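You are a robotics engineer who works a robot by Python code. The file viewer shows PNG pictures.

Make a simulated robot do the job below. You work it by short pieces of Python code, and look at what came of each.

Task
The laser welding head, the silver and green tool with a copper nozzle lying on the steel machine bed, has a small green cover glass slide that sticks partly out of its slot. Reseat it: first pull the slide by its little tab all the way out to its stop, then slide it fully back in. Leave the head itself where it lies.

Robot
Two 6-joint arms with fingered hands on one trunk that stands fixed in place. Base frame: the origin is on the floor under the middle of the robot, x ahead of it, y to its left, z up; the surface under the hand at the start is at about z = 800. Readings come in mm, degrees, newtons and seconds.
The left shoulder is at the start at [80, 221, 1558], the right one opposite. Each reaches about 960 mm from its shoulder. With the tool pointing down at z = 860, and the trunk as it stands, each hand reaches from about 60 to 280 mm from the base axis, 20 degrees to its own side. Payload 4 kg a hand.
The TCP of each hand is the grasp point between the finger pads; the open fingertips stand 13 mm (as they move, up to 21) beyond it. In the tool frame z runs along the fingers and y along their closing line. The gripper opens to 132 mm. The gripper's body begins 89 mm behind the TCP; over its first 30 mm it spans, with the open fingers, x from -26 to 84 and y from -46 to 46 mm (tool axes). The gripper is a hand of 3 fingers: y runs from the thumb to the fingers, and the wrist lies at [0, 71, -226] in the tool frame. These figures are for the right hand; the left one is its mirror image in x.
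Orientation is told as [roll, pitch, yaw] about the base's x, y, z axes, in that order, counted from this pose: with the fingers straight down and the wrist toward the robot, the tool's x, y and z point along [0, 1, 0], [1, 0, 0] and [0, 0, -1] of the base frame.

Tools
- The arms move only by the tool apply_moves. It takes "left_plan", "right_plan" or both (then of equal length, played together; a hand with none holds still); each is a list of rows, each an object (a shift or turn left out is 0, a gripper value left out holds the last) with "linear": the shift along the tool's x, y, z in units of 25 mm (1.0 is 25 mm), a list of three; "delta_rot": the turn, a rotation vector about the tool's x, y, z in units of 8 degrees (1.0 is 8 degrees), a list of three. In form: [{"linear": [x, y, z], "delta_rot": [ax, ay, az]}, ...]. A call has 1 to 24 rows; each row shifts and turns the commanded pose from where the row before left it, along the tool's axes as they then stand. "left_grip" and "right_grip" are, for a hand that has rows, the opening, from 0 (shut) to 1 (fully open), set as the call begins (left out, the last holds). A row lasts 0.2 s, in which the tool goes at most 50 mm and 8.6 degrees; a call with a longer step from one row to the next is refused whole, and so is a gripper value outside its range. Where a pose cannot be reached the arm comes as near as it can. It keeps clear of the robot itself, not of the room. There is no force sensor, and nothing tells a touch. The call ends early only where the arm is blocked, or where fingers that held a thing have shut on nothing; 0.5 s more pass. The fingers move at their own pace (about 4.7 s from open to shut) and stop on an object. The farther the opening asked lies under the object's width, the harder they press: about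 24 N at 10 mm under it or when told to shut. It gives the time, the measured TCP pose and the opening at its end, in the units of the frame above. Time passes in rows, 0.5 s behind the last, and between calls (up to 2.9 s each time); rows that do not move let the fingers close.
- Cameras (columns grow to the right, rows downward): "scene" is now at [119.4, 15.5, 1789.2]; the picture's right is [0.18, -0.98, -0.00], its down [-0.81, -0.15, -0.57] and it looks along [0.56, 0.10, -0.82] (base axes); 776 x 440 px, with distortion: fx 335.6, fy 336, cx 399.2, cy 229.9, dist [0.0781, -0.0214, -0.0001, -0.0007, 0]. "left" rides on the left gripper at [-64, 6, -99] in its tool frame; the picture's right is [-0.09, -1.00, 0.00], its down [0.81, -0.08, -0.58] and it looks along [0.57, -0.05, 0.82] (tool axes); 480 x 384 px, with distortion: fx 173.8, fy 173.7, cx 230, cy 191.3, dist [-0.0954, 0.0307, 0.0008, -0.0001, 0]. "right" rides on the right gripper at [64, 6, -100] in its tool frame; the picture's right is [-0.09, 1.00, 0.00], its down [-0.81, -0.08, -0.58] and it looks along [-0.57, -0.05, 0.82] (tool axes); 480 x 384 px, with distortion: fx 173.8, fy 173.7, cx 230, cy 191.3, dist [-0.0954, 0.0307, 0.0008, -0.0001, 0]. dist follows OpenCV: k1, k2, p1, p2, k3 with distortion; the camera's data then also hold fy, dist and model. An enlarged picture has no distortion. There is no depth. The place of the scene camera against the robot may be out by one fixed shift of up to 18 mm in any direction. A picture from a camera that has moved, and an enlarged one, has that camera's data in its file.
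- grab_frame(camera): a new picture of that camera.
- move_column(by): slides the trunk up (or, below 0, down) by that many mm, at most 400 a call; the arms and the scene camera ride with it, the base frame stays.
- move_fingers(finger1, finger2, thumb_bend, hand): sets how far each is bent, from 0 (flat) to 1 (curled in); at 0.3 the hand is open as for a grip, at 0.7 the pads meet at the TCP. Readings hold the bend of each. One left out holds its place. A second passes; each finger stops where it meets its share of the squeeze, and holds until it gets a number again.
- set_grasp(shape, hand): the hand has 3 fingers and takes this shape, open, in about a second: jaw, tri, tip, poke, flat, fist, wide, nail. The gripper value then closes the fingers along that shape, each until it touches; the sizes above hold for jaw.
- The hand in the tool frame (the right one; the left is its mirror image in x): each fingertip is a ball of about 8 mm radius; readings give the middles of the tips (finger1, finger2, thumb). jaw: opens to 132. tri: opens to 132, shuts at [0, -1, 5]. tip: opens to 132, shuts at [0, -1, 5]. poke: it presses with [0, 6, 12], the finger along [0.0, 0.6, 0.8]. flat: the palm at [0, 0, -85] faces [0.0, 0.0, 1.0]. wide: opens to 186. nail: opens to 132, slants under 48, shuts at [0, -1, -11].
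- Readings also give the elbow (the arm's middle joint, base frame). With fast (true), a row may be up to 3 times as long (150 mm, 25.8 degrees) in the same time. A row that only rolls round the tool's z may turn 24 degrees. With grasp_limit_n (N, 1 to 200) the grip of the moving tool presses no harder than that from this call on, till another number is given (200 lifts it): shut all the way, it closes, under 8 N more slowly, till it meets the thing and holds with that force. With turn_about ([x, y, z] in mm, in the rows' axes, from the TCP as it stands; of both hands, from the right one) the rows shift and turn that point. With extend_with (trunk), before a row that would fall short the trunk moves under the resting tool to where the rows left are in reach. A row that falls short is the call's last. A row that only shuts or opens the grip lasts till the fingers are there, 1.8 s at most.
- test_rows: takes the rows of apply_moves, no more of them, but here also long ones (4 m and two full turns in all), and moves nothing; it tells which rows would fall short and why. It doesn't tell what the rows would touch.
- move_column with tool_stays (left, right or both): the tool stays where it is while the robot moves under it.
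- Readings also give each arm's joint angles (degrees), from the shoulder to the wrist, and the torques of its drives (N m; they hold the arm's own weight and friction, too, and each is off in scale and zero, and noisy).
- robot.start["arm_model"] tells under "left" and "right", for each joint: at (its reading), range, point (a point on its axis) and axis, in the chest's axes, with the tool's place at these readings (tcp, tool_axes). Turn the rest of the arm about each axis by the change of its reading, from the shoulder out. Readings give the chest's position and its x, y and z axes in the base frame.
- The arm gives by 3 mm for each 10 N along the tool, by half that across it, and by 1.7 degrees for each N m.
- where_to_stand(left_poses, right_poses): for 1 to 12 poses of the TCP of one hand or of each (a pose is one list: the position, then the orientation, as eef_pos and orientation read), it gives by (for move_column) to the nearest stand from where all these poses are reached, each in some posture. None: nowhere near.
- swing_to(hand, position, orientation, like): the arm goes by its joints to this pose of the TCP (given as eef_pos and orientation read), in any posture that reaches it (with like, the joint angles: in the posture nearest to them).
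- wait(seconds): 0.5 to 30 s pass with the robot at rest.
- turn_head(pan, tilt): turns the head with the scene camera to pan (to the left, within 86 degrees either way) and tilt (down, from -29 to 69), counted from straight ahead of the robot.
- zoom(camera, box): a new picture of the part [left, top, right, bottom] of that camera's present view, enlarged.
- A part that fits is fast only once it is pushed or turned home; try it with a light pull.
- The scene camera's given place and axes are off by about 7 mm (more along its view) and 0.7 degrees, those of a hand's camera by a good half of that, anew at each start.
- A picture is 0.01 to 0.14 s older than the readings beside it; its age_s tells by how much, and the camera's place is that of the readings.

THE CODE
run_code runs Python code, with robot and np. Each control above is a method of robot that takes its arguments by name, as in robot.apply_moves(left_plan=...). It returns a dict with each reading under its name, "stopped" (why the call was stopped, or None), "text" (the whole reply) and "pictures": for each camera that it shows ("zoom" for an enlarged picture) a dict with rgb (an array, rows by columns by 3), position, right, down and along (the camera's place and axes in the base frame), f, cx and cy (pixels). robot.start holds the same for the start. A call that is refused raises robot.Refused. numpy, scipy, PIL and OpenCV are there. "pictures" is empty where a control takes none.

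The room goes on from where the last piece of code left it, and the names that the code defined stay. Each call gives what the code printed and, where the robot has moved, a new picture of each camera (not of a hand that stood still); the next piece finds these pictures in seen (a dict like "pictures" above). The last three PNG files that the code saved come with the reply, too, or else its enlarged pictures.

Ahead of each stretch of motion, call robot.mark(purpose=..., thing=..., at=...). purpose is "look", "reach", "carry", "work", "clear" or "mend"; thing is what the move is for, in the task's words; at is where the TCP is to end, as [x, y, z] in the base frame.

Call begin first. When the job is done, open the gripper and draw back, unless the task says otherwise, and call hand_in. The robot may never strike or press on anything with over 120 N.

Request:
begin()

```text
The code runs in /workdir/runs/start0.
time: 0.0
left_eef_pos: [371.0, 220.7, 944.4]
left_orientation: [0.0, -28.7, 0.0]
left_finger_gap: 131.9
left_shape: jaw
left_bend: [0.3, 0.3, 0.3]
left_fingertips: [[-11.3, 74.2, 5.0], [12.4, 73.8, 4.4], [-0.4, -74.7, 3.5]]
left_joint angles: [0.0, -21.5, 0.0, 114.8, 0.0, -104.5, 0.0]
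left_joint torques: [0.07, 1.8, -0.21, 7.29, 0.03, -0.01, 0.0]
left_elbow: [-20.4, 220.1, 1196.6]
right_eef_pos: [600.6, -220.1, 941.4]
right_orientation: [-0.1, 0.2, 0.0]
right_finger_gap: 131.9
right_shape: jaw
right_bend: [0.3, 0.3, 0.3]
right_fingertips: [[11.3, 74.3, 5.1], [-12.4, 74.3, 4.8], [-0.3, -74.7, 4.9]]
right_joint angles: [0.0, 39.3, 0.0, 36.3, 0.0, -115.5, 0.0]
right_joint torques: [-1.17, 21.67, -0.44, 5.01, 0.05, -0.68, -0.1]
right_elbow: [345.2, -221.7, 1290.4]
trunk travel left (down, up): [-811.0, 29.0]
chest position: [3.2, 1.9, 1557.7]
chest axes: [[1.0, 0.0, -0.0021], [0.0, 1.0, 0.0], [0.0021, 0.0, 1.0]]
head pan, tilt: [10.2, 55.0]
at 0 s; pictures: scene, right, left
```

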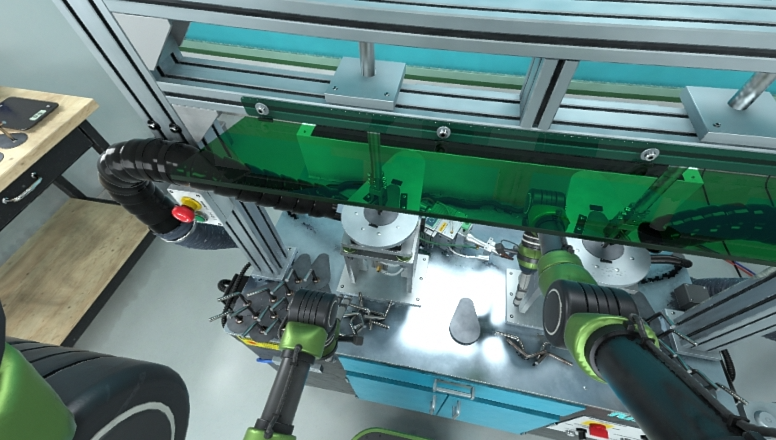

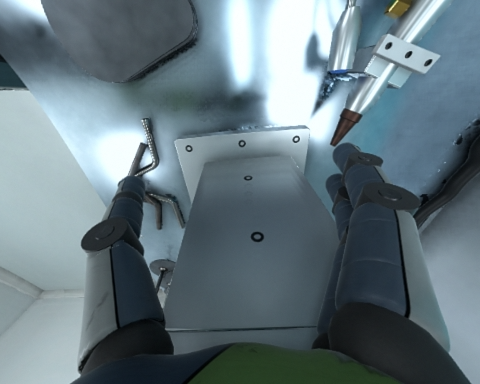

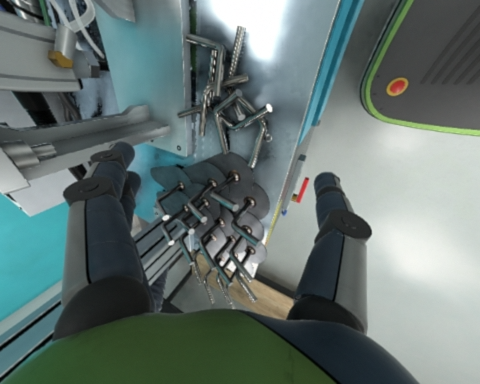

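```python
print(robot.start.keys())
print(robot.start['arm_model'])
for k,v in robot.start['pictures'].items():
    print(k,{a:b for a,b in v.items() if a!='rgb'})
z1=robot.zoom(camera='scene',box=[400,190,560,310])
z2=robot.zoom(camera='scene',box=[300,150,700,400])
print(z1['text'])
```

```text
dict_keys(['stopped', 'text', 'time', 'left_eef_pos', 'left_orientation', 'left_finger_gap', 'left_shape', 'left_bend', 'left_fingertips', 'left_joint angles', 'left_joint torques', 'left_elbow', 'right_eef_pos', 'right_orientation', 'right_finger_gap', 'right_shape', 'right_bend', 'right_fingertips', 'right_joint angles', 'right_joint torques', 'right_elbow', 'trunk travel left (down, up)', 'chest position', 'chest axes', 'head pan, tilt', 'pictures', 'arm_model'])
{'left': {'at': [-0.04, -21.52, 0.0, 114.79, -0.04, -104.46, 0.02], 'range': [[-107.0, 107.0], [-66.0, 124.0], [0.0, 0.0], [2.0, 147.0], [-164.0, 164.0], [-115.0, 115.0], [-172.0, 172.0]], 'point': [[76.4, 220.8, 103.9], [76.7, 220.8, 0.3], [35.6, 220.9, -104.4], [-24.8, 220.9, -362.7], [86.7, 220.8, -394.1], [318.9, 220.6, -380.3], [305.4, 220.7, -449.0]], 'axis': [[-0.0021, 0.0, 1.0], [-0.0008, -1.0, 0.0], [0.0, 0.0, 0.0], [-0.0008, -1.0, 0.0], [-0.9982, 0.0007, -0.0592], [-0.0007, -1.0, -0.0007], [0.1919, -0.0008, 0.9814]], 'slides': [False, False, False, False, False, False, False], 'tcp': [366.1, 220.8, -612.0], 'tool_axes': [[0.0004, 1.0, 0.0008], [0.8752, -0.0007, 0.4838], [0.4838, 0.0005, -0.8752]]}, 'right': {'at': [0.0, 39.26, 0.0, 36.3, 0.0, -115.5, 0.0], 'range': [[-107.0, 107.0], [-66.0, 124.0], [0.0, 0.0], [2.0, 147.0], [-164.0, 164.0], [-115.0, 115.0], [-172.0, 172.0]], 'point': [[76.4, -220.8, 103.9], [76.7, -220.8, 0.3], [148.0, -220.8, -86.7], [343.9, -220.9, -265.5], [440.6, -220.9, -329.3], [665.9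, -220.9, -386.9], [621.1, -220.9, -440.6]], 'axis': [[0.0021, 0.0, -1.0], [-0.0001, -1.0, 0.0], [0.0, 0.0, 0.0], [-0.0001, -1.0, 0.0], [0.9689, 0.0, -0.2474], [-0.0001, -1.0, 0.0], [-0.6405, 0.0, -0.768]], 'slides': [False, False, False, False, False, False, False], 'tcp': [595.9, -220.9, -612.7], 'tool_axes': [[0.0001, 1.0, 0.0], [1.0, -0.0001, 0.003], [0.003, 0.0, -1.0]]}}
scene {'position': array([ 119.4,   15.5, 1789.2]), 'right': array([ 1.776e-01, -9.841e-01, -4.000e-04]), 'down': array([-0.8078, -0.1456, -0.5711]), 'along': array([ 0.562 ,  0.1018, -0.8209]), 'f': 335.6, 'cx': 399.2, 'cy': 229.9, 'fy': 336.0, 'dist': array([ 0.0781, -0.0214, -0.0001, -0.0007,  0.    ]), 'model': 'radial', 'age_s': 0.089}
right {'position': array([ 605.6, -156.4, 1041.9]), 'right': array([ 9.957e-01, -9.230e-02, -2.000e-04]), 'down': array([-0.0755, -0.8144,  0.5754]), 'along': array([-0.0532, -0.5729, -0.8179]), 'f': 173.8, 'cx': 230.0, 'cy': 191.3, 'fy': 173.7, 'dist': array([-0.0954,  0.0307,  0.0008, -0.0001,  0.    ]), 'model': 'radial', 'age_s': 0.101}
left {'position': array([ 326.9,  156.2, 1034.5]), 'right': array([-0.8734, -0.0914, -0.4784]), 'down': array([-0.3416,  0.815 ,  0.4679]), 'along': array([ 0.3472,  0.5721, -0.7431]), 'f': 173.8, 'cx': 230.0, 'cy': 191.3, 'fy': 173.7, 'dist': array([-0.0954,  0.0307,  0.0008, -0.0001,  0.    ]), 'model': 'radial', 'age_s': 0.113}
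3.70 times; it has an f, cx and cy of its own
at 0 s; pictures: 002_zoom.png, 003_zoom.png
```

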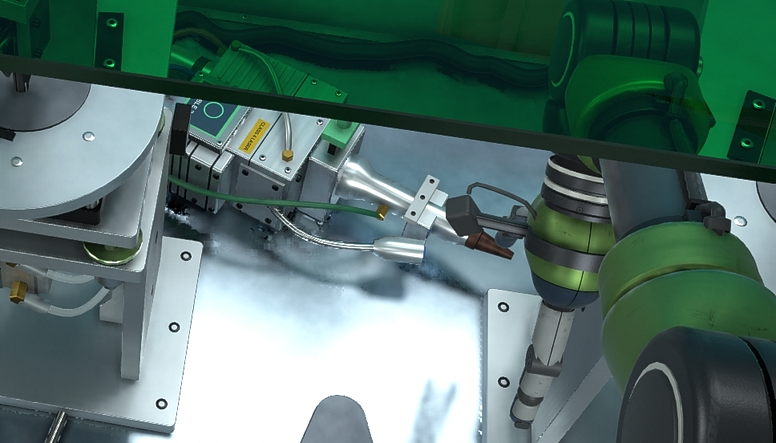

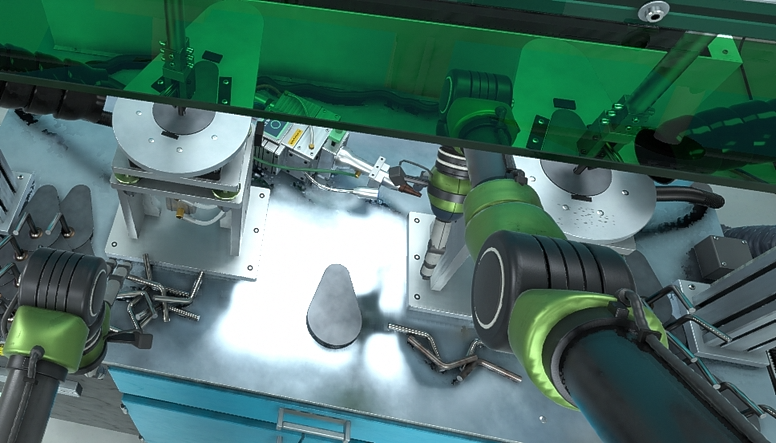

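```python
from PIL import Image
z3=robot.zoom(camera='scene',box=[445,210,495,250])
z4=robot.zoom(camera='right',box=[300,0,480,160])
for z in (z1,z2,z3,z4):
    print({a:b for a,b in z['pictures']['zoom'].items() if a!='rgb'}, z['pictures']['zoom']['rgb'].shape)
```

```text
{'position': array([ 119.4,   15.5, 1789.2]), 'right': array([ 1.776e-01, -9.841e-01, -4.000e-04]), 'down': array([-0.8078, -0.1456, -0.5711]), 'along': array([ 0.562 ,  0.1018, -0.8209]), 'f': 1242.5, 'cx': 93.2, 'cy': 147.3, 'age_s': 0.089} (443, 776, 3)
{'position': array([ 119.4,   15.5, 1789.2]), 'right': array([ 1.776e-01, -9.841e-01, -4.000e-04]), 'down': array([-0.8078, -0.1456, -0.5711]), 'along': array([ 0.562 ,  0.1018, -0.8209]), 'f': 606.0, 'cx': 216.7, 'cy': 142.5, 'age_s': 0.089} (443, 776, 3)
{'position': array([ 119.4,   15.5, 1789.2]), 'right': array([ 1.776e-01, -9.841e-01, -4.000e-04]), 'down': array([-0.8078, -0.1456, -0.5711]), 'along': array([ 0.562 ,  0.1018, -0.8209]), 'f': 3722.4, 'cx': -394.1, 'cy': 220.3, 'age_s': 0.089} (443, 776, 3)
{'position': array([ 605.6, -156.4, 1041.9]), 'right': array([ 9.957e-01, -9.230e-02, -2.000e-04]), 'down': array([-0.0755, -0.8144,  0.5754]), 'along': array([-0.0532, -0.5729, -0.8179]), 'f': 380.2, 'cx': -101.1, 'cy': 453.8, 'age_s': 0.101} (384, 480, 3)
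at 0 s; pictures: 004_zoom.png, 005_zoom.png
```

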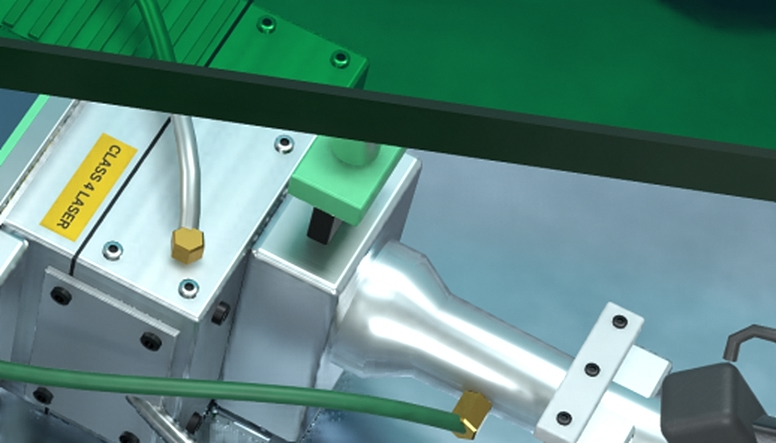

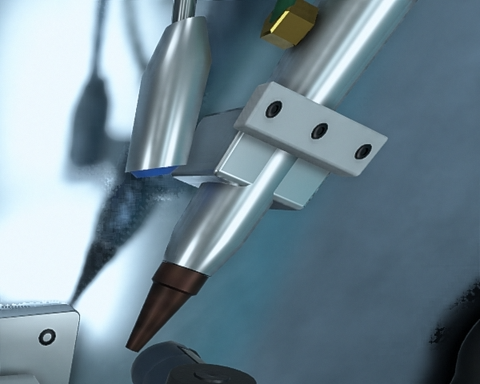

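```python
import cv2
from scipy.spatial.transform import Rotation as Rot
np.set_printoptions(precision=2,suppress=True)
def ray(p,u,v):
    if 'dist' in p:
        K=np.array([[p['f'],0,p['cx']],[0,p.get('fy',p['f']),p['cy']],[0,0,1]])
        xy=cv2.undistortPointsIter(np.array([[[u,v]]],float),K,np.array(p['dist']),None,None,(3,100,1e-9))[0,0]
    else: xy=[(u-p['cx'])/p['f'],(v-p['cy'])/p['f']]
    d=p['right']*xy[0]+p['down']*xy[1]+p['along']
    return np.array(p['position'],float),d/np.linalg.norm(d)
def proj(p,X):
    X=np.atleast_2d(X)-p['position']
    c=np.stack([X@p['right'],X@p['down'],X@p['along']],1)
    K=np.array([[p['f'],0,p['cx']],[0,p.get('fy',p['f']),p['cy']],[0,0,1]])
    return cv2.projectPoints(c,np.zeros(3),np.zeros(3),K,np.array(p.get('dist',np.zeros(5)),float))[0][:,0]
def tri(*rs):
    A=np.zeros((3,3));b=np.zeros(3)
    for o,d in rs:
        M=np.eye(3)-np.outer(d,d);A+=M;b+=M@o
    X=np.linalg.solve(A,b)
    return X,[round(float(np.linalg.norm(np.cross(X-o,d))),1) for o,d in rs]
def onz(p,u,v,z):
    o,d=ray(p,u,v);return o+d*(z-o[2])/d[2]
def onx(p,u,v,x):
    o,d=ray(p,u,v);return o+d*(x-o[0])/d[0]
Z1,Z2,Z3,Z4=[z['pictures']['zoom'] for z in (z1,z2,z3,z4)]
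S0=robot.start['pictures']['scene'];R0=robot.start['pictures']['right'];L0=robot.start['pictures']['left']
for a,b in [((274,109),(564,418)),((320,131),(591,369)),((364,151),(620,322))]:
    print('screw',tri(ray(Z4,*a),ray(Z3,*b)))
print('nozzle',tri(ray(Z4,132,349),ray(Z1,511,255)))
print('plate screw',tri(ray(Z4,47,337),ray(Z1,503,307)))
print('plate screw2',tri(ray(R0,242,143),ray(Z1,503,381)))
for z in (860,880,900):
    print(z,'cap corners',onz(Z3,290,178,z),onz(Z3,361,208,z),'tab',onz(Z3,355,155,z))
for x in (400,450,500,550,600):
    print('shield edge',onx(S0,470,222,x),onx(S0,560,236,x))
for z in (950,1000,1050,1100):
    print('ped L',onz(Z2,252,135,z),'ped R',onz(Z2,515,170,z),onz(Z2,655,205,z))
print(onz(Z1,200,243,808),onz(Z1,177,430,808),onz(Z1,487,291,808))
```

```text
screw (array([ 702.8 , -148.99,  910.62]), [0.4, 0.4])
screw (array([ 719.59, -155.28,  909.51]), [1.0, 1.0])
screw (array([ 738.31, -162.19,  906.11]), [2.5, 2.5])
nozzle (array([ 761.24, -265.66,  777.65]), [0.7, 0.7])
plate screw (array([ 702.44, -254.93,  776.92]), [3.0, 3.0])
plate screw2 (array([ 615.43, -245.95,  803.72]), [4.0, 4.0])
860 cap corners [808.26 -72.8  860.  ] [800.84 -94.93 860.  ] tab [820.53 -91.85 860.  ]
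880 cap corners [793.44 -70.9  880.  ] [786.18 -92.56 880.  ] tab [805.44 -89.54 880.  ]
900 cap corners [778.61 -69.   900.  ] [771.51 -90.18 900.  ] tab [790.35 -87.23 900.  ]
shield edge [ 400.    -30.69 1422.68] [ 400.   -146.81 1419.73]
shield edge [ 450.    -38.92 1357.37] [ 450.   -175.73 1353.89]
shield edge [ 500.    -47.15 1292.06] [ 500.   -204.65 1288.06]
shield edge [ 550.    -55.38 1226.75] [ 550.   -233.58 1222.22]
shield edge [ 600.    -63.61 1161.44] [ 600.   -262.5  1156.39]
ped L [719.88  63.22 950.  ] ped R [ 726.51 -370.13  950.  ] [ 698.33 -580.45  950.  ]
ped L [ 684.1    60.38 1000.  ] ped R [ 690.34 -347.16 1000.  ] [ 663.84 -544.94 1000.  ]
ped L [ 648.32   57.53 1050.  ] ped R [ 654.17 -324.18 1050.  ] [ 629.35 -509.43 1050.  ]
ped L [ 612.55   54.69 1100.  ] ped R [ 618.   -301.21 1100.  ] [ 594.85 -473.93 1100.  ]
[703.69  22.3  808.  ] [522.03  17.87 808.  ] [ 699.95 -235.52  808.  ]
at 0 s; pictures: none, as the robot has not moved
```

```python
from scipy.optimize import least_squares
R00=np.array([[0,1,0],[1,0,0],[0,0,-1.]]).T
def o2R(o): return Rot.from_euler('xyz',o,degrees=True).as_matrix()@R00
def R2o(R): return Rot.from_matrix(R@R00.T).as_euler('xyz',degrees=True)
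AM=robot.start['arm_model']
print(o2R(robot.start['left_orientation']).T)
def fk(hand,q,dz=0):
    m=AM[hand];R=np.eye(3);t=np.zeros(3);pts=[]
    for i in range(7):
        p=np.array(m['point'][i]);a=np.array(m['axis'][i])
        pts.append(R@p+t)
        if np.linalg.norm(a)>0:
            Ri=Rot.from_rotvec(a/np.linalg.norm(a)*np.radians(q[i]-m['at'][i])).as_matrix()
            t=t+R@(p-Ri@p);R=R@Ri
    C=np.array(robot.start['chest axes']).T;c=np.array(robot.start['chest position'])+[0,0,dz]
    return C@(R@np.array(m['tcp'])+t)+c,C@R@np.array(m['tool_axes']).T,np.array(pts)@C.T+c
def ik(hand,P,Rt,dz=0,q0=None):
    m=AM[hand];idx=[0,1,3,4,5,6]
    q0=np.array(m['at'] if q0 is None else q0,float)
    lo=np.array(m['range'])[idx,0];hi=np.array(m['range'])[idx,1]
    def f(x):
        q=np.zeros(7);q[idx]=x
        p,R,_=fk(hand,q,dz)
        return np.r_[p-P,Rot.from_matrix(R@Rt.T).as_rotvec()*300]
    s=least_squares(f,np.clip(q0[idx],lo+.01,hi-.01),bounds=(lo,hi))
    q=np.zeros(7);q[idx]=s.x
    return q,np.linalg.norm(s.fun)
print(fk('right',robot.start['right_joint angles'])[0])
for dz in (0,-100,-200):
  for yaw in (-150,-108,-60,-18,30,72,110,162):
    best=None
    for q0 in ([10,40,0,40,0,-90,yaw],[10,40,0,40,0,-90,-yaw]):
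        q,e=ik('right',np.array([805,-90,890]),o2R([0,0,yaw]),dz,q0)
        if best is None or e<best[1]: best=(q,e)
    pts=fk('right',best[0],dz)[2]
    print(dz,yaw,best[0].round(0),round(best[1],1),'elbow',pts[3].round(0),'wrist',pts[5].round(0))
for yaw in (-108,-18,72,162):
    print(yaw,robot.where_to_stand(right_poses=[[805,-90,880,0,0,yaw],[805,-90,950,0,0,yaw]])['text'])
```

```text
[[ 0.    1.    0.  ]
 [ 0.88  0.    0.48]
 [ 0.48  0.   -0.88]]
[ 598.24 -219.    944.11]
0 -150 [ -8.  49.   0.  12.  36. -22. 129.] 74.2 elbow [ 386. -174. 1343.] wrist [ 666. -133. 1147.]
0 -108 [  -6.   51.    0.   12. -131.   47.  -97.] 96.9 elbow [ 392. -188. 1349.] wrist [ 677. -159. 1158.]
0 -60 [ -6.  52.   0.  12.  37. -72.  51.] 133.1 elbow [ 399. -187. 1359.] wrist [ 689. -158. 1178.]
0 -18 [ -8.  54.   0.  12.  16. -86.  22.] 155.9 elbow [ 401. -174. 1366.] wrist [ 694. -133. 1191.]
0 30 [-12.  54.   0.  12. -12. -87. -15.] 158.3 elbow [ 398. -154. 1367.] wrist [ 689.  -94. 1192.]
0 72 [-14.  53.   0.  12. -33. -75. -46.] 138.7 elbow [ 391. -140. 1361.] wrist [ 676.  -69. 1181.]
0 110 [-15.  51.   0.  12. 134.  57. 109.] 110.6 elbow [ 386. -138. 1353.] wrist [ 665.  -64. 1165.]
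0 162 [ -13.   50.    0.   12.  -43.  -26. -116.] 77.1 elbow [ 383. -152. 1344.] wrist [ 659.  -90. 1148.]
-100 -150 [ -8.  57.   0.  12.  27. -31. 140.] 27.7 elbow [ 411. -172. 1283.] wrist [ 712. -129. 1124.]
-100 -108 [  -5.   57.    0.   12. -136.   55.  -89.] 53.3 elbow [ 415. -188. 1288.] wrist [ 721. -159. 1133.]
-100 -60 [ -5.  59.   0.  12.  36. -81.  56.] 93.4 elbow [ 419. -187. 1297.] wrist [ 729. -157. 1151.]
-100 -18 [ -8.  60.   0.  12.  17. -95.  24.] 118.3 elbow [ 421. -172. 1304.] wrist [ 732. -129. 1163.]
-100 30 [-12.  60.   0.  12. -12. -97. -17.] 120.9 elbow [ 417. -149. 1305.] wrist [ 725.  -85. 1165.]
-100 72 [-14.  59.   0.  12. -33. -84. -50.] 99.4 elbow [ 411. -134. 1299.] wrist [ 713.  -56. 1154.]
-100 110 [-15.  58.   0.  12. 137.  65. 103.] 68.5 elbow [ 406. -130. 1292.] wrist [ 704.  -49. 1140.]
-100 162 [ -13.   57.    0.   12.  -34.  -35. -127.] 31.0 elbow [ 406. -145. 1284.] wrist [ 704.  -78. 1125.]
-200 -150 [ -8.  56.   0.  29.  19. -49. 150.] 0.0 elbow [ 409. -173. 1180.] wrist [ 744. -125. 1116.]
-200 -108 [  -5.   65.    0.   12. -139.   63.  -82.] 20.7 elbow [ 434. -187. 1234.] wrist [ 758. -158. 1120.]
-200 -60 [ -5.  66.   0.  12.  36. -89.  61.] 63.5 elbow [ 437. -186. 1241.] wrist [ 762. -156. 1134.]
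-200 -18 [  -8.   67.    0.   12.   17. -105.   26.] 90.1 elbow [ 437. -170. 1246.] wrist [ 762. -126. 1145.]
-200 30 [ -12.   67.    0.   12.  -12. -106.  -19.] 92.9 elbow [ 433. -145. 1247.] wrist [ 755.  -78. 1146.]
-200 72 [-15.  66.   0.  12. -33. -93. -55.] 70.0 elbow [ 427. -129. 1242.] wrist [ 744.  -46. 1136.]
-200 110 [-15.  65.   0.  12. 139.  74.  96.] 37.0 elbow [ 424. -124. 1236.] wrist [ 738.  -38. 1125.]
-200 162 [ -13.   59.    0.   24.  -26.  -50. -138.] 0.0 elbow [ 412. -143. 1196.] wrist [ 738.  -68. 1116.]
-108 by: None
-18 by: None
72 by: None
162 by: -400.0
at 0 s; pictures: scene
```

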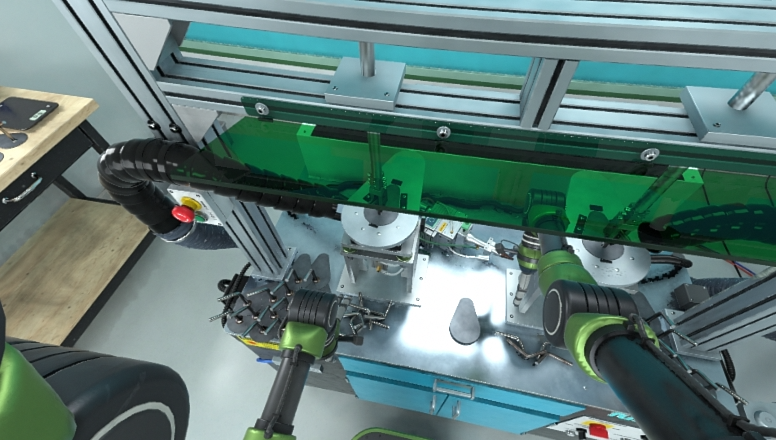

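```python
robot.mark(purpose='look',thing='tab of the cover glass slide',at=list(map(float,robot.start['right_eef_pos'])))
r=robot.turn_head(pan=-55,tilt=58)
print(r['text'])
S1=r['pictures']['scene'] if 'scene' in r['pictures'] else robot.grab_frame(camera='scene')['pictures']['scene']
print({a:b for a,b in S1.items() if a!='rgb'})
u,v=proj(S1,[800,-88,885])[0];print(u,v)
Z5=robot.zoom(camera='scene',box=[int(u-90),int(v-55),int(u+90),int(v+55)])['pictures']['zoom']
Z6=robot.zoom(camera='scene',box=[int(u-35),int(v-22),int(u+35),int(v+22)])['pictures']['zoom']
```

```text
time: 1.8
left_eef_pos: [371.1, 220.5, 944.3]
left_orientation: [0.1, -28.6, -0.1]
left_finger_gap: 131.9
left_shape: jaw
left_bend: [0.3, 0.3, 0.3]
left_fingertips: [[-11.3, 74.2, 5.0], [12.4, 73.8, 4.4], [-0.4, -74.7, 3.5]]
left_joint angles: [-0.1, -21.5, 0.0, 114.7, 0.0, -104.5, 0.1]
left_joint torques: [0.16, 1.82, -0.2, 7.33, 0.02, 0.0, 0.01]
left_elbow: [-20.4, 220.1, 1196.6]
right_eef_pos: [600.5, -220.2, 941.4]
right_orientation: [-0.1, 0.2, 0.0]
right_finger_gap: 131.9
right_shape: jaw
right_bend: [0.3, 0.3, 0.3]
right_fingertips: [[11.3, 74.3, 5.1], [-12.4, 74.3, 4.8], [-0.3, -74.7, 4.9]]
right_joint angles: [0.0, 39.3, 0.0, 36.2, 0.0, -115.5, 0.0]
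right_joint torques: [-1.38, 21.57, -0.49, 5.25, 0.12, -0.7, -0.2]
right_elbow: [345.2, -221.7, 1290.4]
trunk travel left (down, up): [-811.0, 29.0]
chest position: [3.2, 1.9, 1557.7]
chest axes: [[1.0, 0.0, -0.0021], [0.0, 1.0, 0.0], [0.0021, 0.0, 1.0]]
head pan, tilt: [-55.1, 58.0]
{'position': array([  81.1,  -67.8, 1784.8]), 'right': array([-0.82, -0.57,  0.  ]), 'down': array([-0.49,  0.7 , -0.53]), 'along': array([ 0.3 , -0.43, -0.85]), 'f': 335.6, 'cx': 399.2, 'cy': 229.9, 'fy': 336.0, 'dist': array([ 0.08, -0.02, -0.  , -0.  ,  0.  ]), 'model': 'radial', 'age_s': 0.111}
197.4896533737292 268.68471399521906
at 2 s; pictures: scene, 013_zoom.png, 014_zoom.png
```

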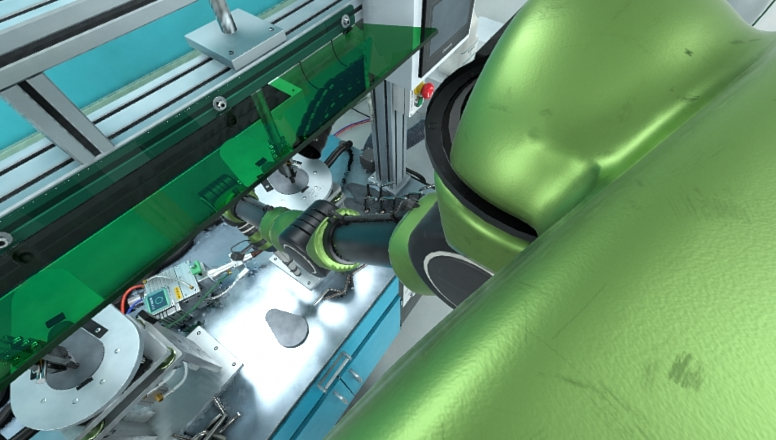

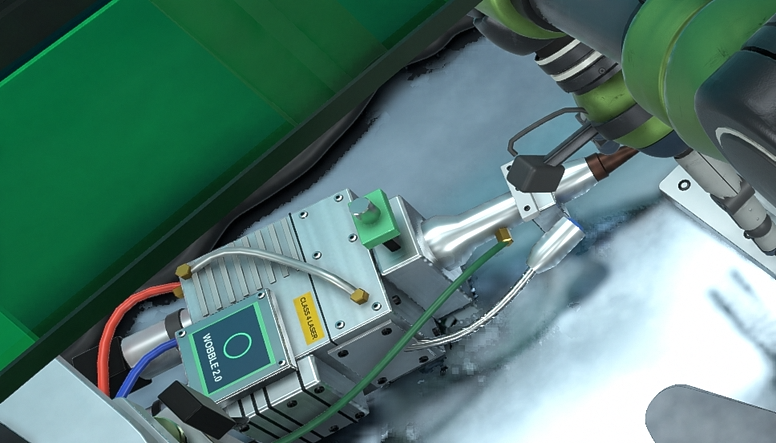

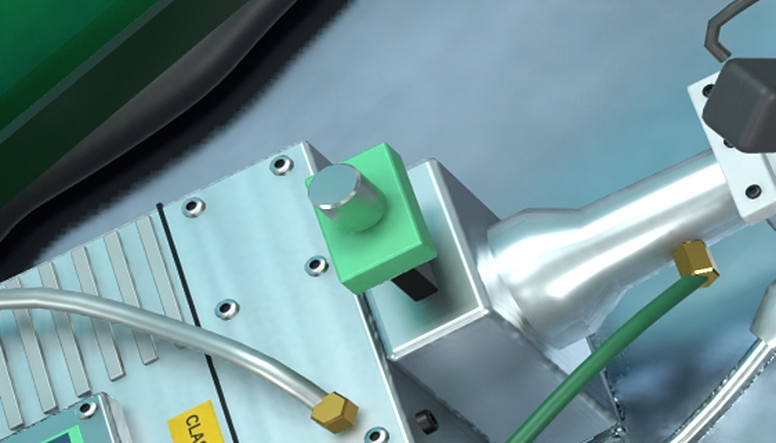

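```python
pairs={'s1':((284,144),(317,265)),'s2':((340,59),(281,164)),'s3':((266,24),(193,207)),'s4':((188,288),(376,436)),'brass':((187,240),(331,408)),'capNL':((290,178),(342,281)),'capNR':((362,208),(428,244)),'hNL':((253,252),(390,360)),'hNR':((335,290),(484,314)),'hFR':((420,158),(435,159)),'br1':((564,418),(753,191))}
for k,(a,b) in pairs.items(): print(k,tri(ray(Z3,*a),ray(Z6,*b)))
print('plate screw',tri(ray(Z1,503,307),ray(Z5,684,185)))
print('shield screw mid',tri(ray(S0,443,132),ray(S1,3,241)))
print('shield screw R',tri(ray(S0,649,155),ray(S1,220,104)))
def plane(p,a,b):
    o,d1=ray(p,*a);_,d2=ray(p,*b);n=np.cross(d1,d2);n/=np.linalg.norm(n);return n,n@o
n1,c1=plane(Z3,(0,88),(776,202));n2,c2=plane(Z5,(0,404),(478,3))
for y in (0,-100,-200):
    print('edge',np.linalg.solve(np.array([n1,n2,[0,1,0]]),[c1,c2,y]))
Z7=robot.zoom(camera='scene',box=[0,180,300,440])['pictures']['zoom']
Z8=robot.zoom(camera='scene',box=[170,0,470,260])['pictures']['zoom']
```

```text
s1 (array([795.53, -67.54, 896.44]), [1.9, 1.9])
s2 (array([830.21, -81.79, 896.67]), [2.0, 2.0])
s3 (array([840.31, -58.82, 895.65]), [1.9, 1.9])
s4 (array([738.25, -44.1 , 897.8 ]), [2.0, 2.0])
brass (array([754.37, -42.27, 898.78]), [2.1, 2.1])
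capNL (array([766.54, -68.21, 919.85]), [2.3, 2.3])
capNR (array([765.07, -89.71, 910.56]), [1.1, 1.1])
hNL (array([750.15, -60.93, 902.92]), [1.7, 1.7])
hNR (array([741.07, -84.96, 902.29]), [1.2, 1.2])
hFR (array([ 807.11, -109.09,  882.96]), [1.4, 1.4])
br1 (array([ 724.05, -155.32,  880.77]), [1.8, 1.8])
plate screw (array([ 671.06, -242.41,  837.35]), [1.7, 1.7])
shield screw mid (array([ 575.55,   24.35, 1424.72]), [0.8, 0.8])
shield screw R (array([ 547.35, -269.07, 1444.34]), [1.1, 1.1])
edge [ 337.52    0.   1502.57]
edge [ 337.91 -100.   1501.37]
edge [ 338.3  -200.   1500.17]
at 2 s; pictures: 016_zoom.png, 017_zoom.png
```

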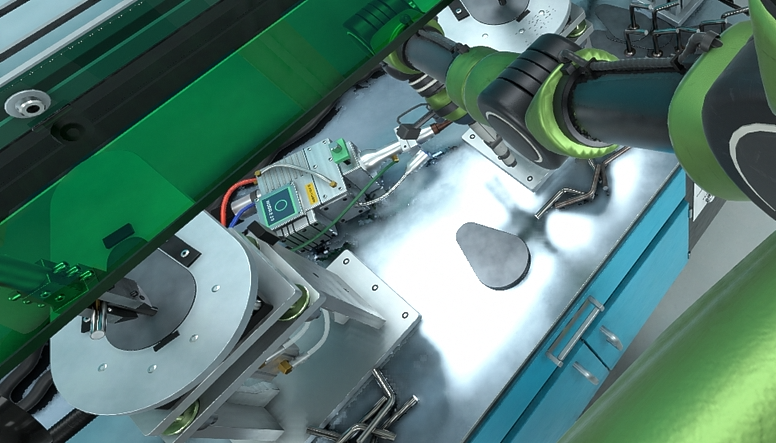

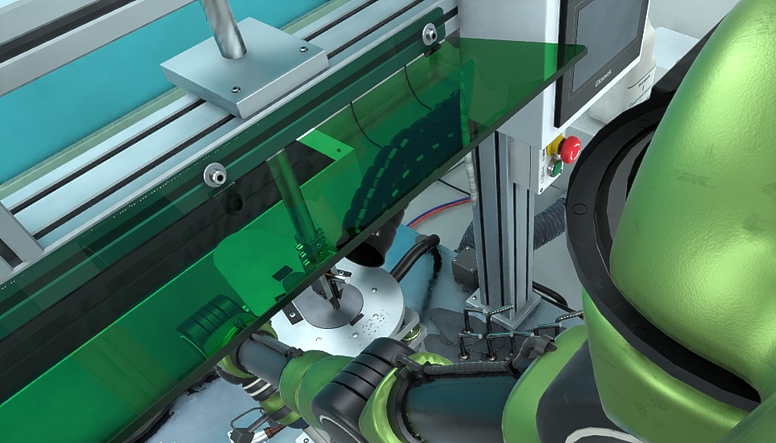

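```python
print('bed edge',onz(S0,337,353,800),onz(S0,590,405,800),onz(S0,228,332,800),onz(L0,300,140,800),onz(L0,330,30,800))
print('blue',tri(ray(S0,262,361),ray(L0,284,213)))
for z in (750,700,650,600): print('red',onz(L0,307,178,z),onz(L0,298,202,z))
print('R plate',onz(R0,296,139,810),onz(R0,242,143,810),onz(R0,189,148,810),onz(Z1,503,307,810),onz(Z1,503,381,810),onz(Z5,684,185,810))
print('R wall',onz(R0,205,163,810),onz(R0,293,157,810))
def state(r,h='right'): return np.array(r[h+'_eef_pos'],float),o2R(r[h+'_orientation'])
def rows_from(poses,P,R):
    rows=[]
    for P1,R1 in poses:
        rows.append({'linear':[float(x) for x in R.T@(P1-P)/25],'delta_rot':[float(x) for x in np.degrees(Rot.from_matrix(R.T@R1).as_rotvec())/8]})
        P,R=P1,R1
    return rows
def ease(n,k=2):
    w=np.ones(n)
    for i in range(min(k,n//2)): w[i]=w[-1-i]=(i+1)/(k+1)
    return np.cumsum(w)/w.sum()
def line(P,R,P1,R1,n,k=2):
    rv=Rot.from_matrix(R1@R.T).as_rotvec()
    return [(P+(np.array(P1)-P)*s,Rot.from_rotvec(rv*s).as_matrix()@R) for s in ease(n,k)]
P,R=state(r);PL,RL=state(r,'left')
n=22;ss=ease(n)
G1=np.array([700,-112,1000.])
rp=[(np.array([P[0]+(G1[0]-P[0])*s,P[1]+(G1[1]-P[1])*(1-(1-s)**1.6),P[2]+(G1[2]-P[2])*s**1.5]),o2R([0,0,160*s])) for s in ss]
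lp=line(PL,RL,[215,235,944],RL,n)
q=np.array(r['right_joint angles'])
for p_,R_ in rp[::2]+rp[-1:]:
    q,e=ik('right',p_+[-2.3,1.1,2.7],R_,0,q);pts=fk('right',q)[2];print(p_,q.round(0),round(e,1),pts[3].round(0),pts[5].round(0))
for dz in (-200,-230,-260):
  for p_ in (G1,[810,-90,960],[810,-90,870]):
    q2,e=ik('right',np.array(p_),rp[-1][1],dz,q);pts=fk('right',q2,dz)[2];print(dz,p_,q2.round(0),round(e,1),pts[3].round(0),pts[5].round(0))
ql,e=ik('left',*lp[-1]);print('left',ql,e,fk('left',ql)[2][3])
rr=rows_from(rp,P,R);lr=rows_from(lp,PL,RL)
print(robot.test_rows(right_plan=rr,left_plan=lr)['text'])
for x,z in ((790,890),(800,880),(810,870)):
    print(robot.where_to_stand(right_poses=[[x,-90,z,0,0,160]])['text'])
```

```text
bed edge [347.74 236.11 800.  ] [ 345.27 -441.36  800.  ] [353.15 563.41 800.  ] [346.48 218.56 800.  ] [349.73 109.02 800.  ]
blue (array([343.88, 552.79, 521.3 ]), [1.6, 1.6])
red [321.04 289.65 750.  ] [320.32 340.85 750.  ]
red [320.01 313.11 700.  ] [319.16 373.31 700.  ]
red [318.98 336.56 650.  ] [318.01 405.76 650.  ]
red [317.95 360.01 600.  ] [316.85 438.21 600.  ]
R plate [ 688.73 -239.77  810.  ] [ 614.43 -239.51  810.  ] [ 540.16 -239.59  810.  ] [ 685.12 -248.87  810.  ] [ 613.65 -248.33  810.  ] [ 689.94 -248.32  810.  ]
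R wall [ 558.63 -264.77  810.  ] [ 687.29 -266.52  810.  ]
[ 602.16 -217.33  941.53] [  -1.   40.    0.   35.   -1. -115.   -2.] 0.0 [ 350. -216. 1295.] [ 670. -213. 1170.]
[ 610.45 -203.41  943.25] [  -3.   42.    0.   31.   -9. -112.  -13.] 0.0 [ 360. -202. 1306.] [ 676. -183. 1172.]
[ 620.4  -187.71  946.64] [  -7.   44.    0.   29.  -17. -109.  -26.] 0.0 [ 365. -186. 1314.] [ 678. -149. 1175.]
[ 630.35 -173.15  951.03] [  -9.   44.    0.   30.  -25. -105.  -38.] 0.0 [ 363. -172. 1313.] [ 675. -120. 1179.]
[ 640.3  -159.78  956.22] [ -12.   42.    0.   34.  -31. -101.  -51.] 0.0 [ 354. -161. 1305.] [ 669.  -95. 1185.]
[ 650.25 -147.69  962.12] [-14.  40.   0.  39. -36. -96. -65.] 0.0 [ 342. -155. 1294.] [ 660.  -77. 1190.]
[ 660.2  -136.98  968.63] [-15.  37.   0.  45. -39. -90. -78.] 0.0 [ 329. -152. 1283.] [ 651.  -66. 1197.]
[ 670.15 -127.76  975.72] [-16.  35.   0.  50. -40. -82. -92.] 0.0 [ 317. -152. 1272.] [ 641.  -61. 1204.]
[ 680.1  -120.24  983.33] [ -16.   33.    0.   55.  -38.  -74. -106.] 0.0 [ 307. -155. 1264.] [ 634.  -63. 1212.]
[ 690.05 -114.72  991.43] [ -15.   31.    0.   59.  -33.  -66. -122.] 0.0 [ 300. -160. 1258.] [ 631.  -72. 1220.]
[ 698.34 -112.15  998.54] [ -14.   31.    0.   61.  -26.  -60. -137.] 0.0 [ 298. -166. 1255.] [ 631.  -84. 1227.]
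[ 700. -112. 1000.] [ -13.   31.    0.   61.  -24.  -59. -140.] 0.0 [ 298. -167. 1255.] [ 631.  -87. 1228.]
-200 [ 700. -112. 1000.] [ -13.   37.    0.   84.  -21.  -86. -152.] 0.0 [ 329. -160. 1082.] [ 634.  -88. 1226.]
-200 [810, -90, 960] [ -13.   58.    0.   38.  -23.  -63. -142.] 0.0 [ 408. -143. 1189.] [ 744.  -66. 1186.]
-200 [810, -90, 870] [ -13.   63.    0.   12.  -30.  -43. -131.] 7.4 [ 422. -140. 1222.] [ 735.  -68. 1097.]
-230 [ 700. -112. 1000.] [ -13.   39.    0.   86.  -21.  -90. -153.] 0.0 [ 339. -158. 1061.] [ 634.  -88. 1226.]
-230 [810, -90, 960] [ -13.   58.    0.   43.  -22.  -67. -144.] 0.0 [ 409. -143. 1161.] [ 744.  -66. 1186.]
-230 [810, -90, 870] [ -13.   62.    0.   19.  -27.  -49. -135.] 0.0 [ 420. -141. 1185.] [ 744.  -66. 1096.]
-260 [ 700. -112. 1000.] [ -13.   42.    0.   87.  -21.  -93. -154.] 0.0 [ 350. -155. 1043.] [ 634.  -88. 1226.]
-260 [810, -90, 960] [ -13.   59.    0.   46.  -22.  -71. -146.] 0.0 [ 412. -142. 1136.] [ 744.  -66. 1186.]
-260 [810, -90, 870] [ -13.   58.    0.   32.  -25.  -57. -140.] 0.0 [ 410. -143. 1133.] [ 744.  -66. 1096.]
left [  7.64 -45.61   0.   126.36  -1.6  -92.03  -7.57] 1.7453766057192067e-13 [-159.42  190.67 1268.41]
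every row is in reach
left fingertips at the last pose, as now bent (base frame): [[280.0, 223.0, 975.0], [280.0, 247.0, 975.0], [149.0, 235.0, 904.0]]
right fingertips at the last pose, as now bent (base frame): [[624.0, -99.0, 998.0], [633.0, -76.0, 998.0], [768.0, -138.0, 999.0]]
by: -400.0
by: -400.0
by: -400.0
at 2 s; pictures: scene
```

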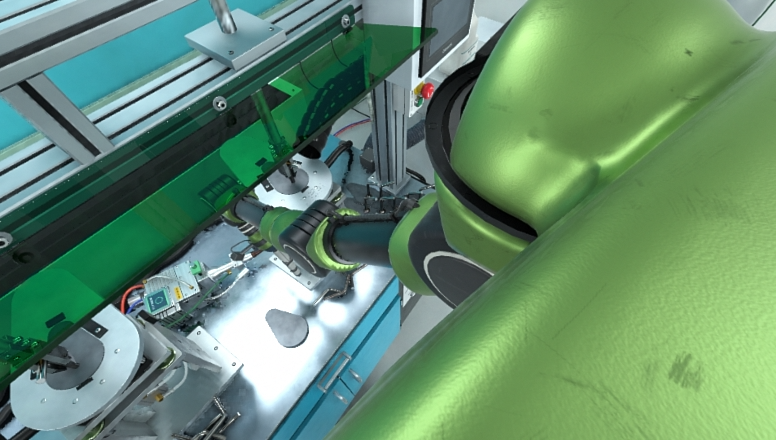

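```python
G1=np.array([715,-102,992.])
rp=[(np.array([P[0]+(G1[0]-P[0])*s**1.2,P[1]+(G1[1]-P[1])*(1-(1-s)**1.8),P[2]+(G1[2]-P[2])*s**1.4]),o2R([0,0,160*s])) for s in ss]
lp=line(PL,RL,[205,224,944],RL,n)
rr=rows_from(rp,P,R);lr=rows_from(lp,PL,RL)
t=robot.test_rows(right_plan=rr,left_plan=lr)['text'];print(t)
if t.startswith('every row'):
    robot.mark(purpose='reach',thing='tab of the cover glass slide',at=G1.tolist())
    r=robot.apply_moves(right_plan=rr,left_plan=lr,right_grip=0.36)
    print(r['text'])
```

```text
every row is in reach
left fingertips at the last pose, as now bent (base frame): [[270.0, 213.0, 976.0], [270.0, 237.0, 976.0], [139.0, 225.0, 905.0]]
right fingertips at the last pose, as now bent (base frame): [[639.0, -89.0, 990.0], [647.0, -66.0, 990.0], [783.0, -128.0, 991.0]]
time: 7.7
left_eef_pos: [202.8, 223.8, 943.5]
left_orientation: [0.0, -28.6, 0.0]
left_finger_gap: 131.9
left_shape: jaw
left_bend: [0.3, 0.3, 0.3]
left_fingertips: [[-11.3, 74.2, 5.0], [12.4, 73.8, 4.4], [-0.4, -74.7, 3.5]]
left_joint angles: [2.2, -48.0, 0.0, 127.0, -0.5, -90.3, -2.2]
left_joint torques: [-0.31, -6.03, -0.15, 6.61, 0.08, 0.01, 0.04]
left_elbow: [-173.5, 211.1, 1277.6]
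right_eef_pos: [712.7, -102.4, 996.0]
right_orientation: [-0.1, 0.1, 160.1]
right_finger_gap: 47.2
right_shape: jaw
right_bend: [0.56, 0.56, 0.56]
right_fingertips: [[12.0, 32.1, 5.2], [-12.0, 31.4, 5.1], [0.0, -33.0, 4.1]]
right_joint angles: [-14.1, 33.9, 0.0, 54.6, -25.5, -56.4, -137.9]
right_joint torques: [-1.02, 21.64, 0.25, 6.32, -0.21, 0.28, -0.17]
right_elbow: [310.9, -164.8, 1269.2]
left joints allow a turn about the tool's z of: [100.0, -10.0]
right joints allow a turn about the tool's z of: [50.0, -20.0]
trunk travel left (down, up): [-811.0, 29.0]
chest position: [1.8, 0.8, 1559.4]
chest axes: [[1.0, 0.0, -0.0013], [0.0, 1.0, -0.0003], [0.0013, 0.0003, 1.0]]
head pan, tilt: [-55.1, 58.0]
at 8 s; pictures: scene, right, left
```

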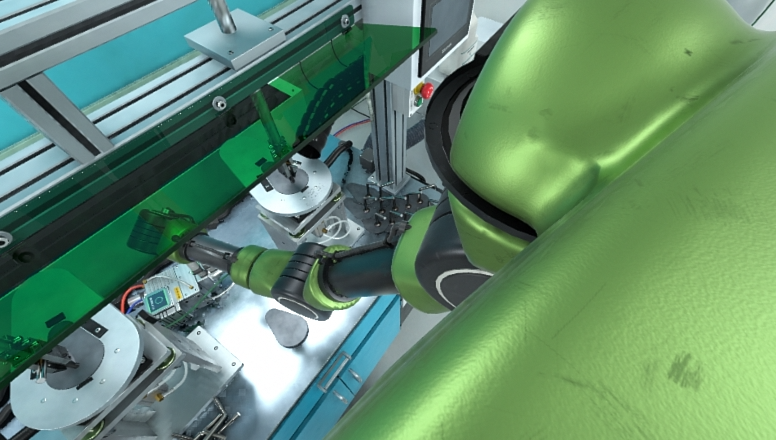

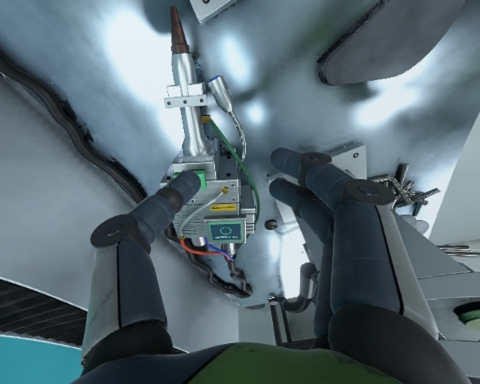

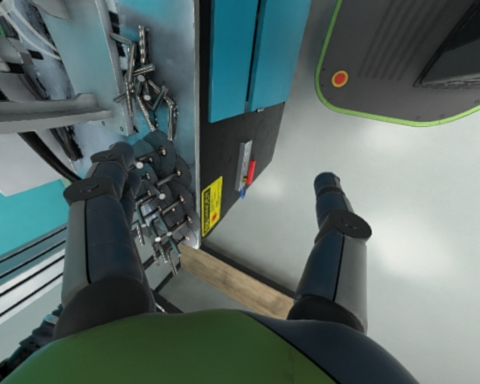

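```python
R1=seen['right']
Z9=robot.zoom(camera='right',box=[155,150,275,246])['pictures']['zoom']
Z10=robot.zoom(camera='right',box=[110,0,280,136])['pictures']['zoom']
def save(p,name,s=2):
    im=Image.fromarray(p['rgb']);im.resize((im.width*s,im.height*s),Image.BICUBIC).save(name)
save(Z9,'z9.png');save(Z10,'z10.png')
```

```text
at 8 s; pictures: z9.png, z10.png
```

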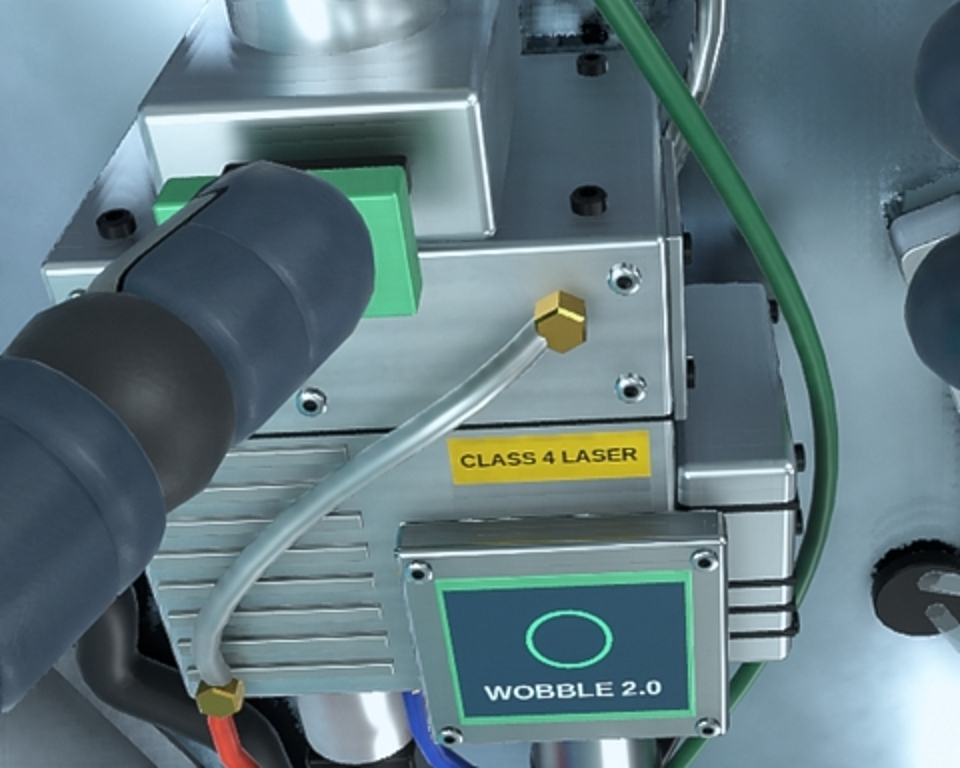

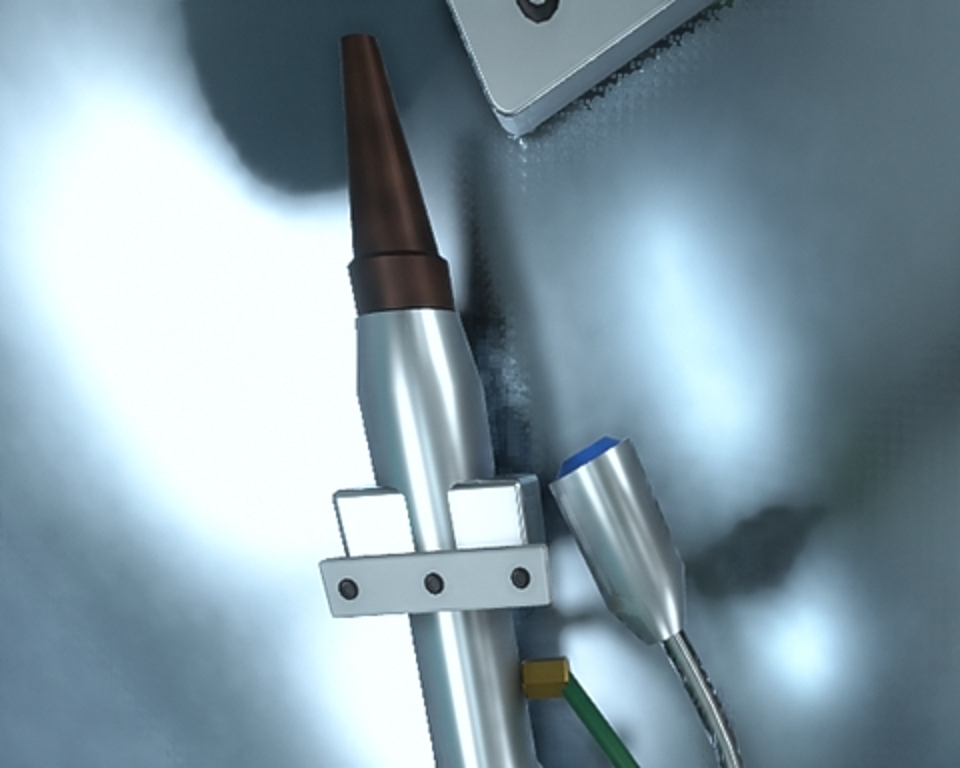

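```python
def h(u,v,s=2): return ((u+.5)/s-.5,(v+.5)/s-.5)
for a,b in [((274,109),(520,578)),((320,131),(433,583)),((364,151),(348,589)),((132,349),(357,37))]:
    print('screw',tri(ray(Z4,*a),ray(Z10,*h(*b))))
for a,b in [((564,418),(520,578)),((591,369),(433,583)),((620,322),(348,589))]:
    print('screw sc',tri(ray(Z3,*a),ray(Z10,*h(*b))))
for k,b in {'s4':(625,279),'brass':(562,333),'capNL':(417,315),'capNR':(396,194),'hNL':(494,236),'hNR':(473,97),'hFR':(140,108)}.items():
    print(k,tri(ray(Z3,*pairs[k][0]),ray(Z9,*h(*b))),tri(ray(Z6,*pairs[k][1]),ray(Z9,*h(*b))))
for z in (880,900,920): print('knob',onz(Z6,333,184,z))
print(onz(Z9,*h(140,108),860),onz(Z9,*h(473,97),860))
```

```text
screw (array([ 725.44, -149.32,  880.92]), [1.9, 1.9])
screw (array([ 742.88, -156.38,  880.83]), [2.0, 2.0])
screw (array([ 760.09, -163.16,  880.93]), [2.1, 2.1])
screw (array([ 711.5 , -233.3 ,  862.97]), [2.5, 2.5])
screw sc (array([ 725.02, -153.03,  878.03]), [2.2, 2.2])
screw sc (array([ 742.37, -160.12,  879.27]), [2.0, 2.0])
screw sc (array([ 758.54, -167.19,  882.08]), [2.3, 2.3])
s4 (array([736.44, -43.26, 897.11]), [0.1, 0.1]) (array([735.82, -45.66, 902.65]), [1.1, 1.1])
brass (array([749.47, -41.08, 902.49]), [0.0, 0.0]) (array([748.41, -43.87, 908.31]), [1.0, 1.0])
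capNL (array([760.91, -66.75, 923.81]), [0.0, 0.0]) (array([758.93, -69.74, 930.97]), [1.3, 1.3])
capNR (array([752.24, -87.37, 926.21]), [0.1, 0.1]) (array([750.16, -89.62, 931.23]), [0.0, 0.0])
hNL (array([752.77, -60.63, 896.85]), [0.2, 0.2]) (array([752.11, -62.11, 901.54]), [1.0, 1.0])
hNR (array([743.66, -84.88, 896.95]), [0.2, 0.2]) (array([743.04, -85.82, 900.92]), [0.5, 0.5])
hFR (array([ 791.55, -106.28,  900.43]), [0.7, 0.7]) (array([ 786.44, -108.76,  909.67]), [0.7, 0.7])
knob [828.82 -87.47 880.  ]
knob [812.3  -87.04 900.  ]
knob [795.77 -86.6  920.  ]
[812.84 -95.4  860.  ] [754.8 -70.5 860. ]
at 8 s; pictures: none, as the robot has not moved
```

```python
q=np.array(r['right_joint angles'])
for dz in (-200,):
  for p_ in (G1,[775,-84,985],[775,-84,905]):
    q2,e=ik('right',np.array(p_),rp[-1][1],dz,q);pts=fk('right',q2,dz)[2];print(dz,p_,q2.round(0),round(e,1),pts[3].round(0),pts[5].round(0))
robot.mark(purpose='reach',thing='tab of the cover glass slide',at=G1.tolist())
r=robot.move_column(by=-200,tool_stays='right');print(r['text'])
robot.mark(purpose='look',thing='cover glass slide',at=G1.tolist())
r=robot.turn_head(pan=8,tilt=46)
print(r['right_eef_pos'],r['right_orientation'])
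S2=r['pictures']['scene']
u,v=proj(S2,[772,-84,925])[0];print(u,v)
Z11=robot.zoom(camera='scene',box=[int(u-35),int(v-20),int(u+35),int(v+20)])['pictures']['zoom']
save(Z11,'z11.png')
```

```text
-200 [ 715. -102.  992.] [ -14.   39.    0.   79.  -21.  -84. -150.] 0.0 [ 338. -155. 1091.] [ 649.  -78. 1218.]
-200 [775, -84, 985] [ -14.   50.    0.   58.  -22.  -74. -146.] 0.0 [ 381. -143. 1145.] [ 709.  -60. 1211.]
-200 [775, -84, 905] [ -14.   48.    0.   47.  -24.  -63. -141.] 0.0 [ 375. -144. 1136.] [ 709.  -60. 1131.]
time: 11.2
left_eef_pos: [203.2, 223.5, 743.3]
left_orientation: [0.0, -28.6, 0.0]
left_finger_gap: 131.9
left_shape: jaw
left_bend: [0.3, 0.3, 0.3]
left_fingertips: [[-11.3, 74.2, 5.0], [12.4, 73.8, 4.4], [-0.4, -74.7, 3.5]]
left_joint angles: [2.2, -48.0, 0.0, 127.1, -0.5, -90.4, -2.2]
left_joint torques: [0.56, -7.03, -0.24, 7.11, -0.07, -0.02, -0.04]
left_elbow: [-173.3, 209.1, 1079.7]
right_eef_pos: [712.8, -102.1, 995.9]
right_orientation: [-0.1, 0.0, 160.1]
right_finger_gap: 47.2
right_shape: jaw
right_bend: [0.56, 0.56, 0.56]
right_fingertips: [[12.0, 32.1, 5.2], [-12.0, 31.4, 5.1], [0.0, -33.0, 4.1]]
right_joint angles: [-14.1, 38.7, 0.0, 80.3, -21.1, -84.5, -150.5]
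right_joint torques: [-0.7, 22.83, -0.32, 6.39, -0.26, 0.32, -0.18]
right_elbow: [337.0, -155.6, 1090.1]
trunk travel left (down, up): [-611.0, 229.0]
chest position: [1.4, 0.4, 1357.2]
chest axes: [[1.0, 0.0, -0.0015], [0.0, 1.0, -0.0003], [0.0015, 0.0003, 1.0]]
head pan, tilt: [-55.1, 58.0]
[712.8, -102.1, 995.5] [-0.1, 0.0, 160.1]
Traceback (most recent call last):
  File "code11", line 10, in <module>
    S2=r['pictures']['scene']
       ~~~~~~~~~~~~~^^^^^^^^^
KeyError: 'scene'
at 13 s; pictures: scene, left
```

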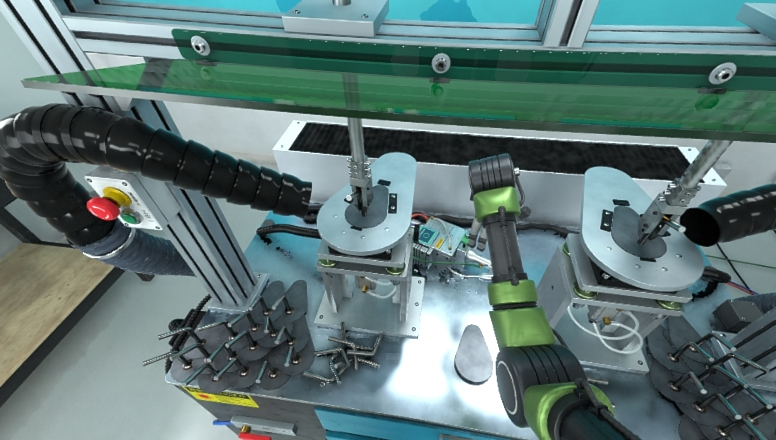

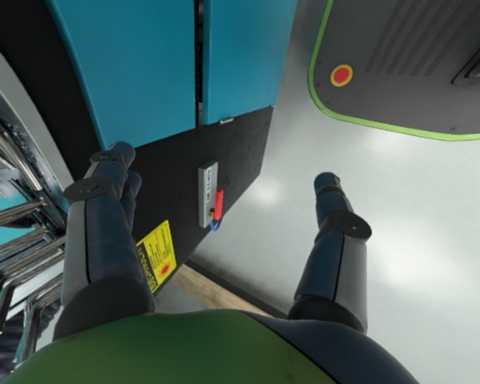

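```python
S2=seen['scene']
u,v=proj(S2,[772,-84,925])[0];print(u,v)
SB=[int(u-35),int(v-22),int(u+35),int(v+18)]
Z11=robot.zoom(camera='scene',box=SB)['pictures']['zoom']
Z11w=robot.zoom(camera='scene',box=[400,200,560,300])['pictures']['zoom']
save(Z11,'z11.png');save(Z11w,'z11w.png',1)
```

```text
467.4940639141085 237.89557395504264
at 13 s; pictures: z11.png, z11w.png
```

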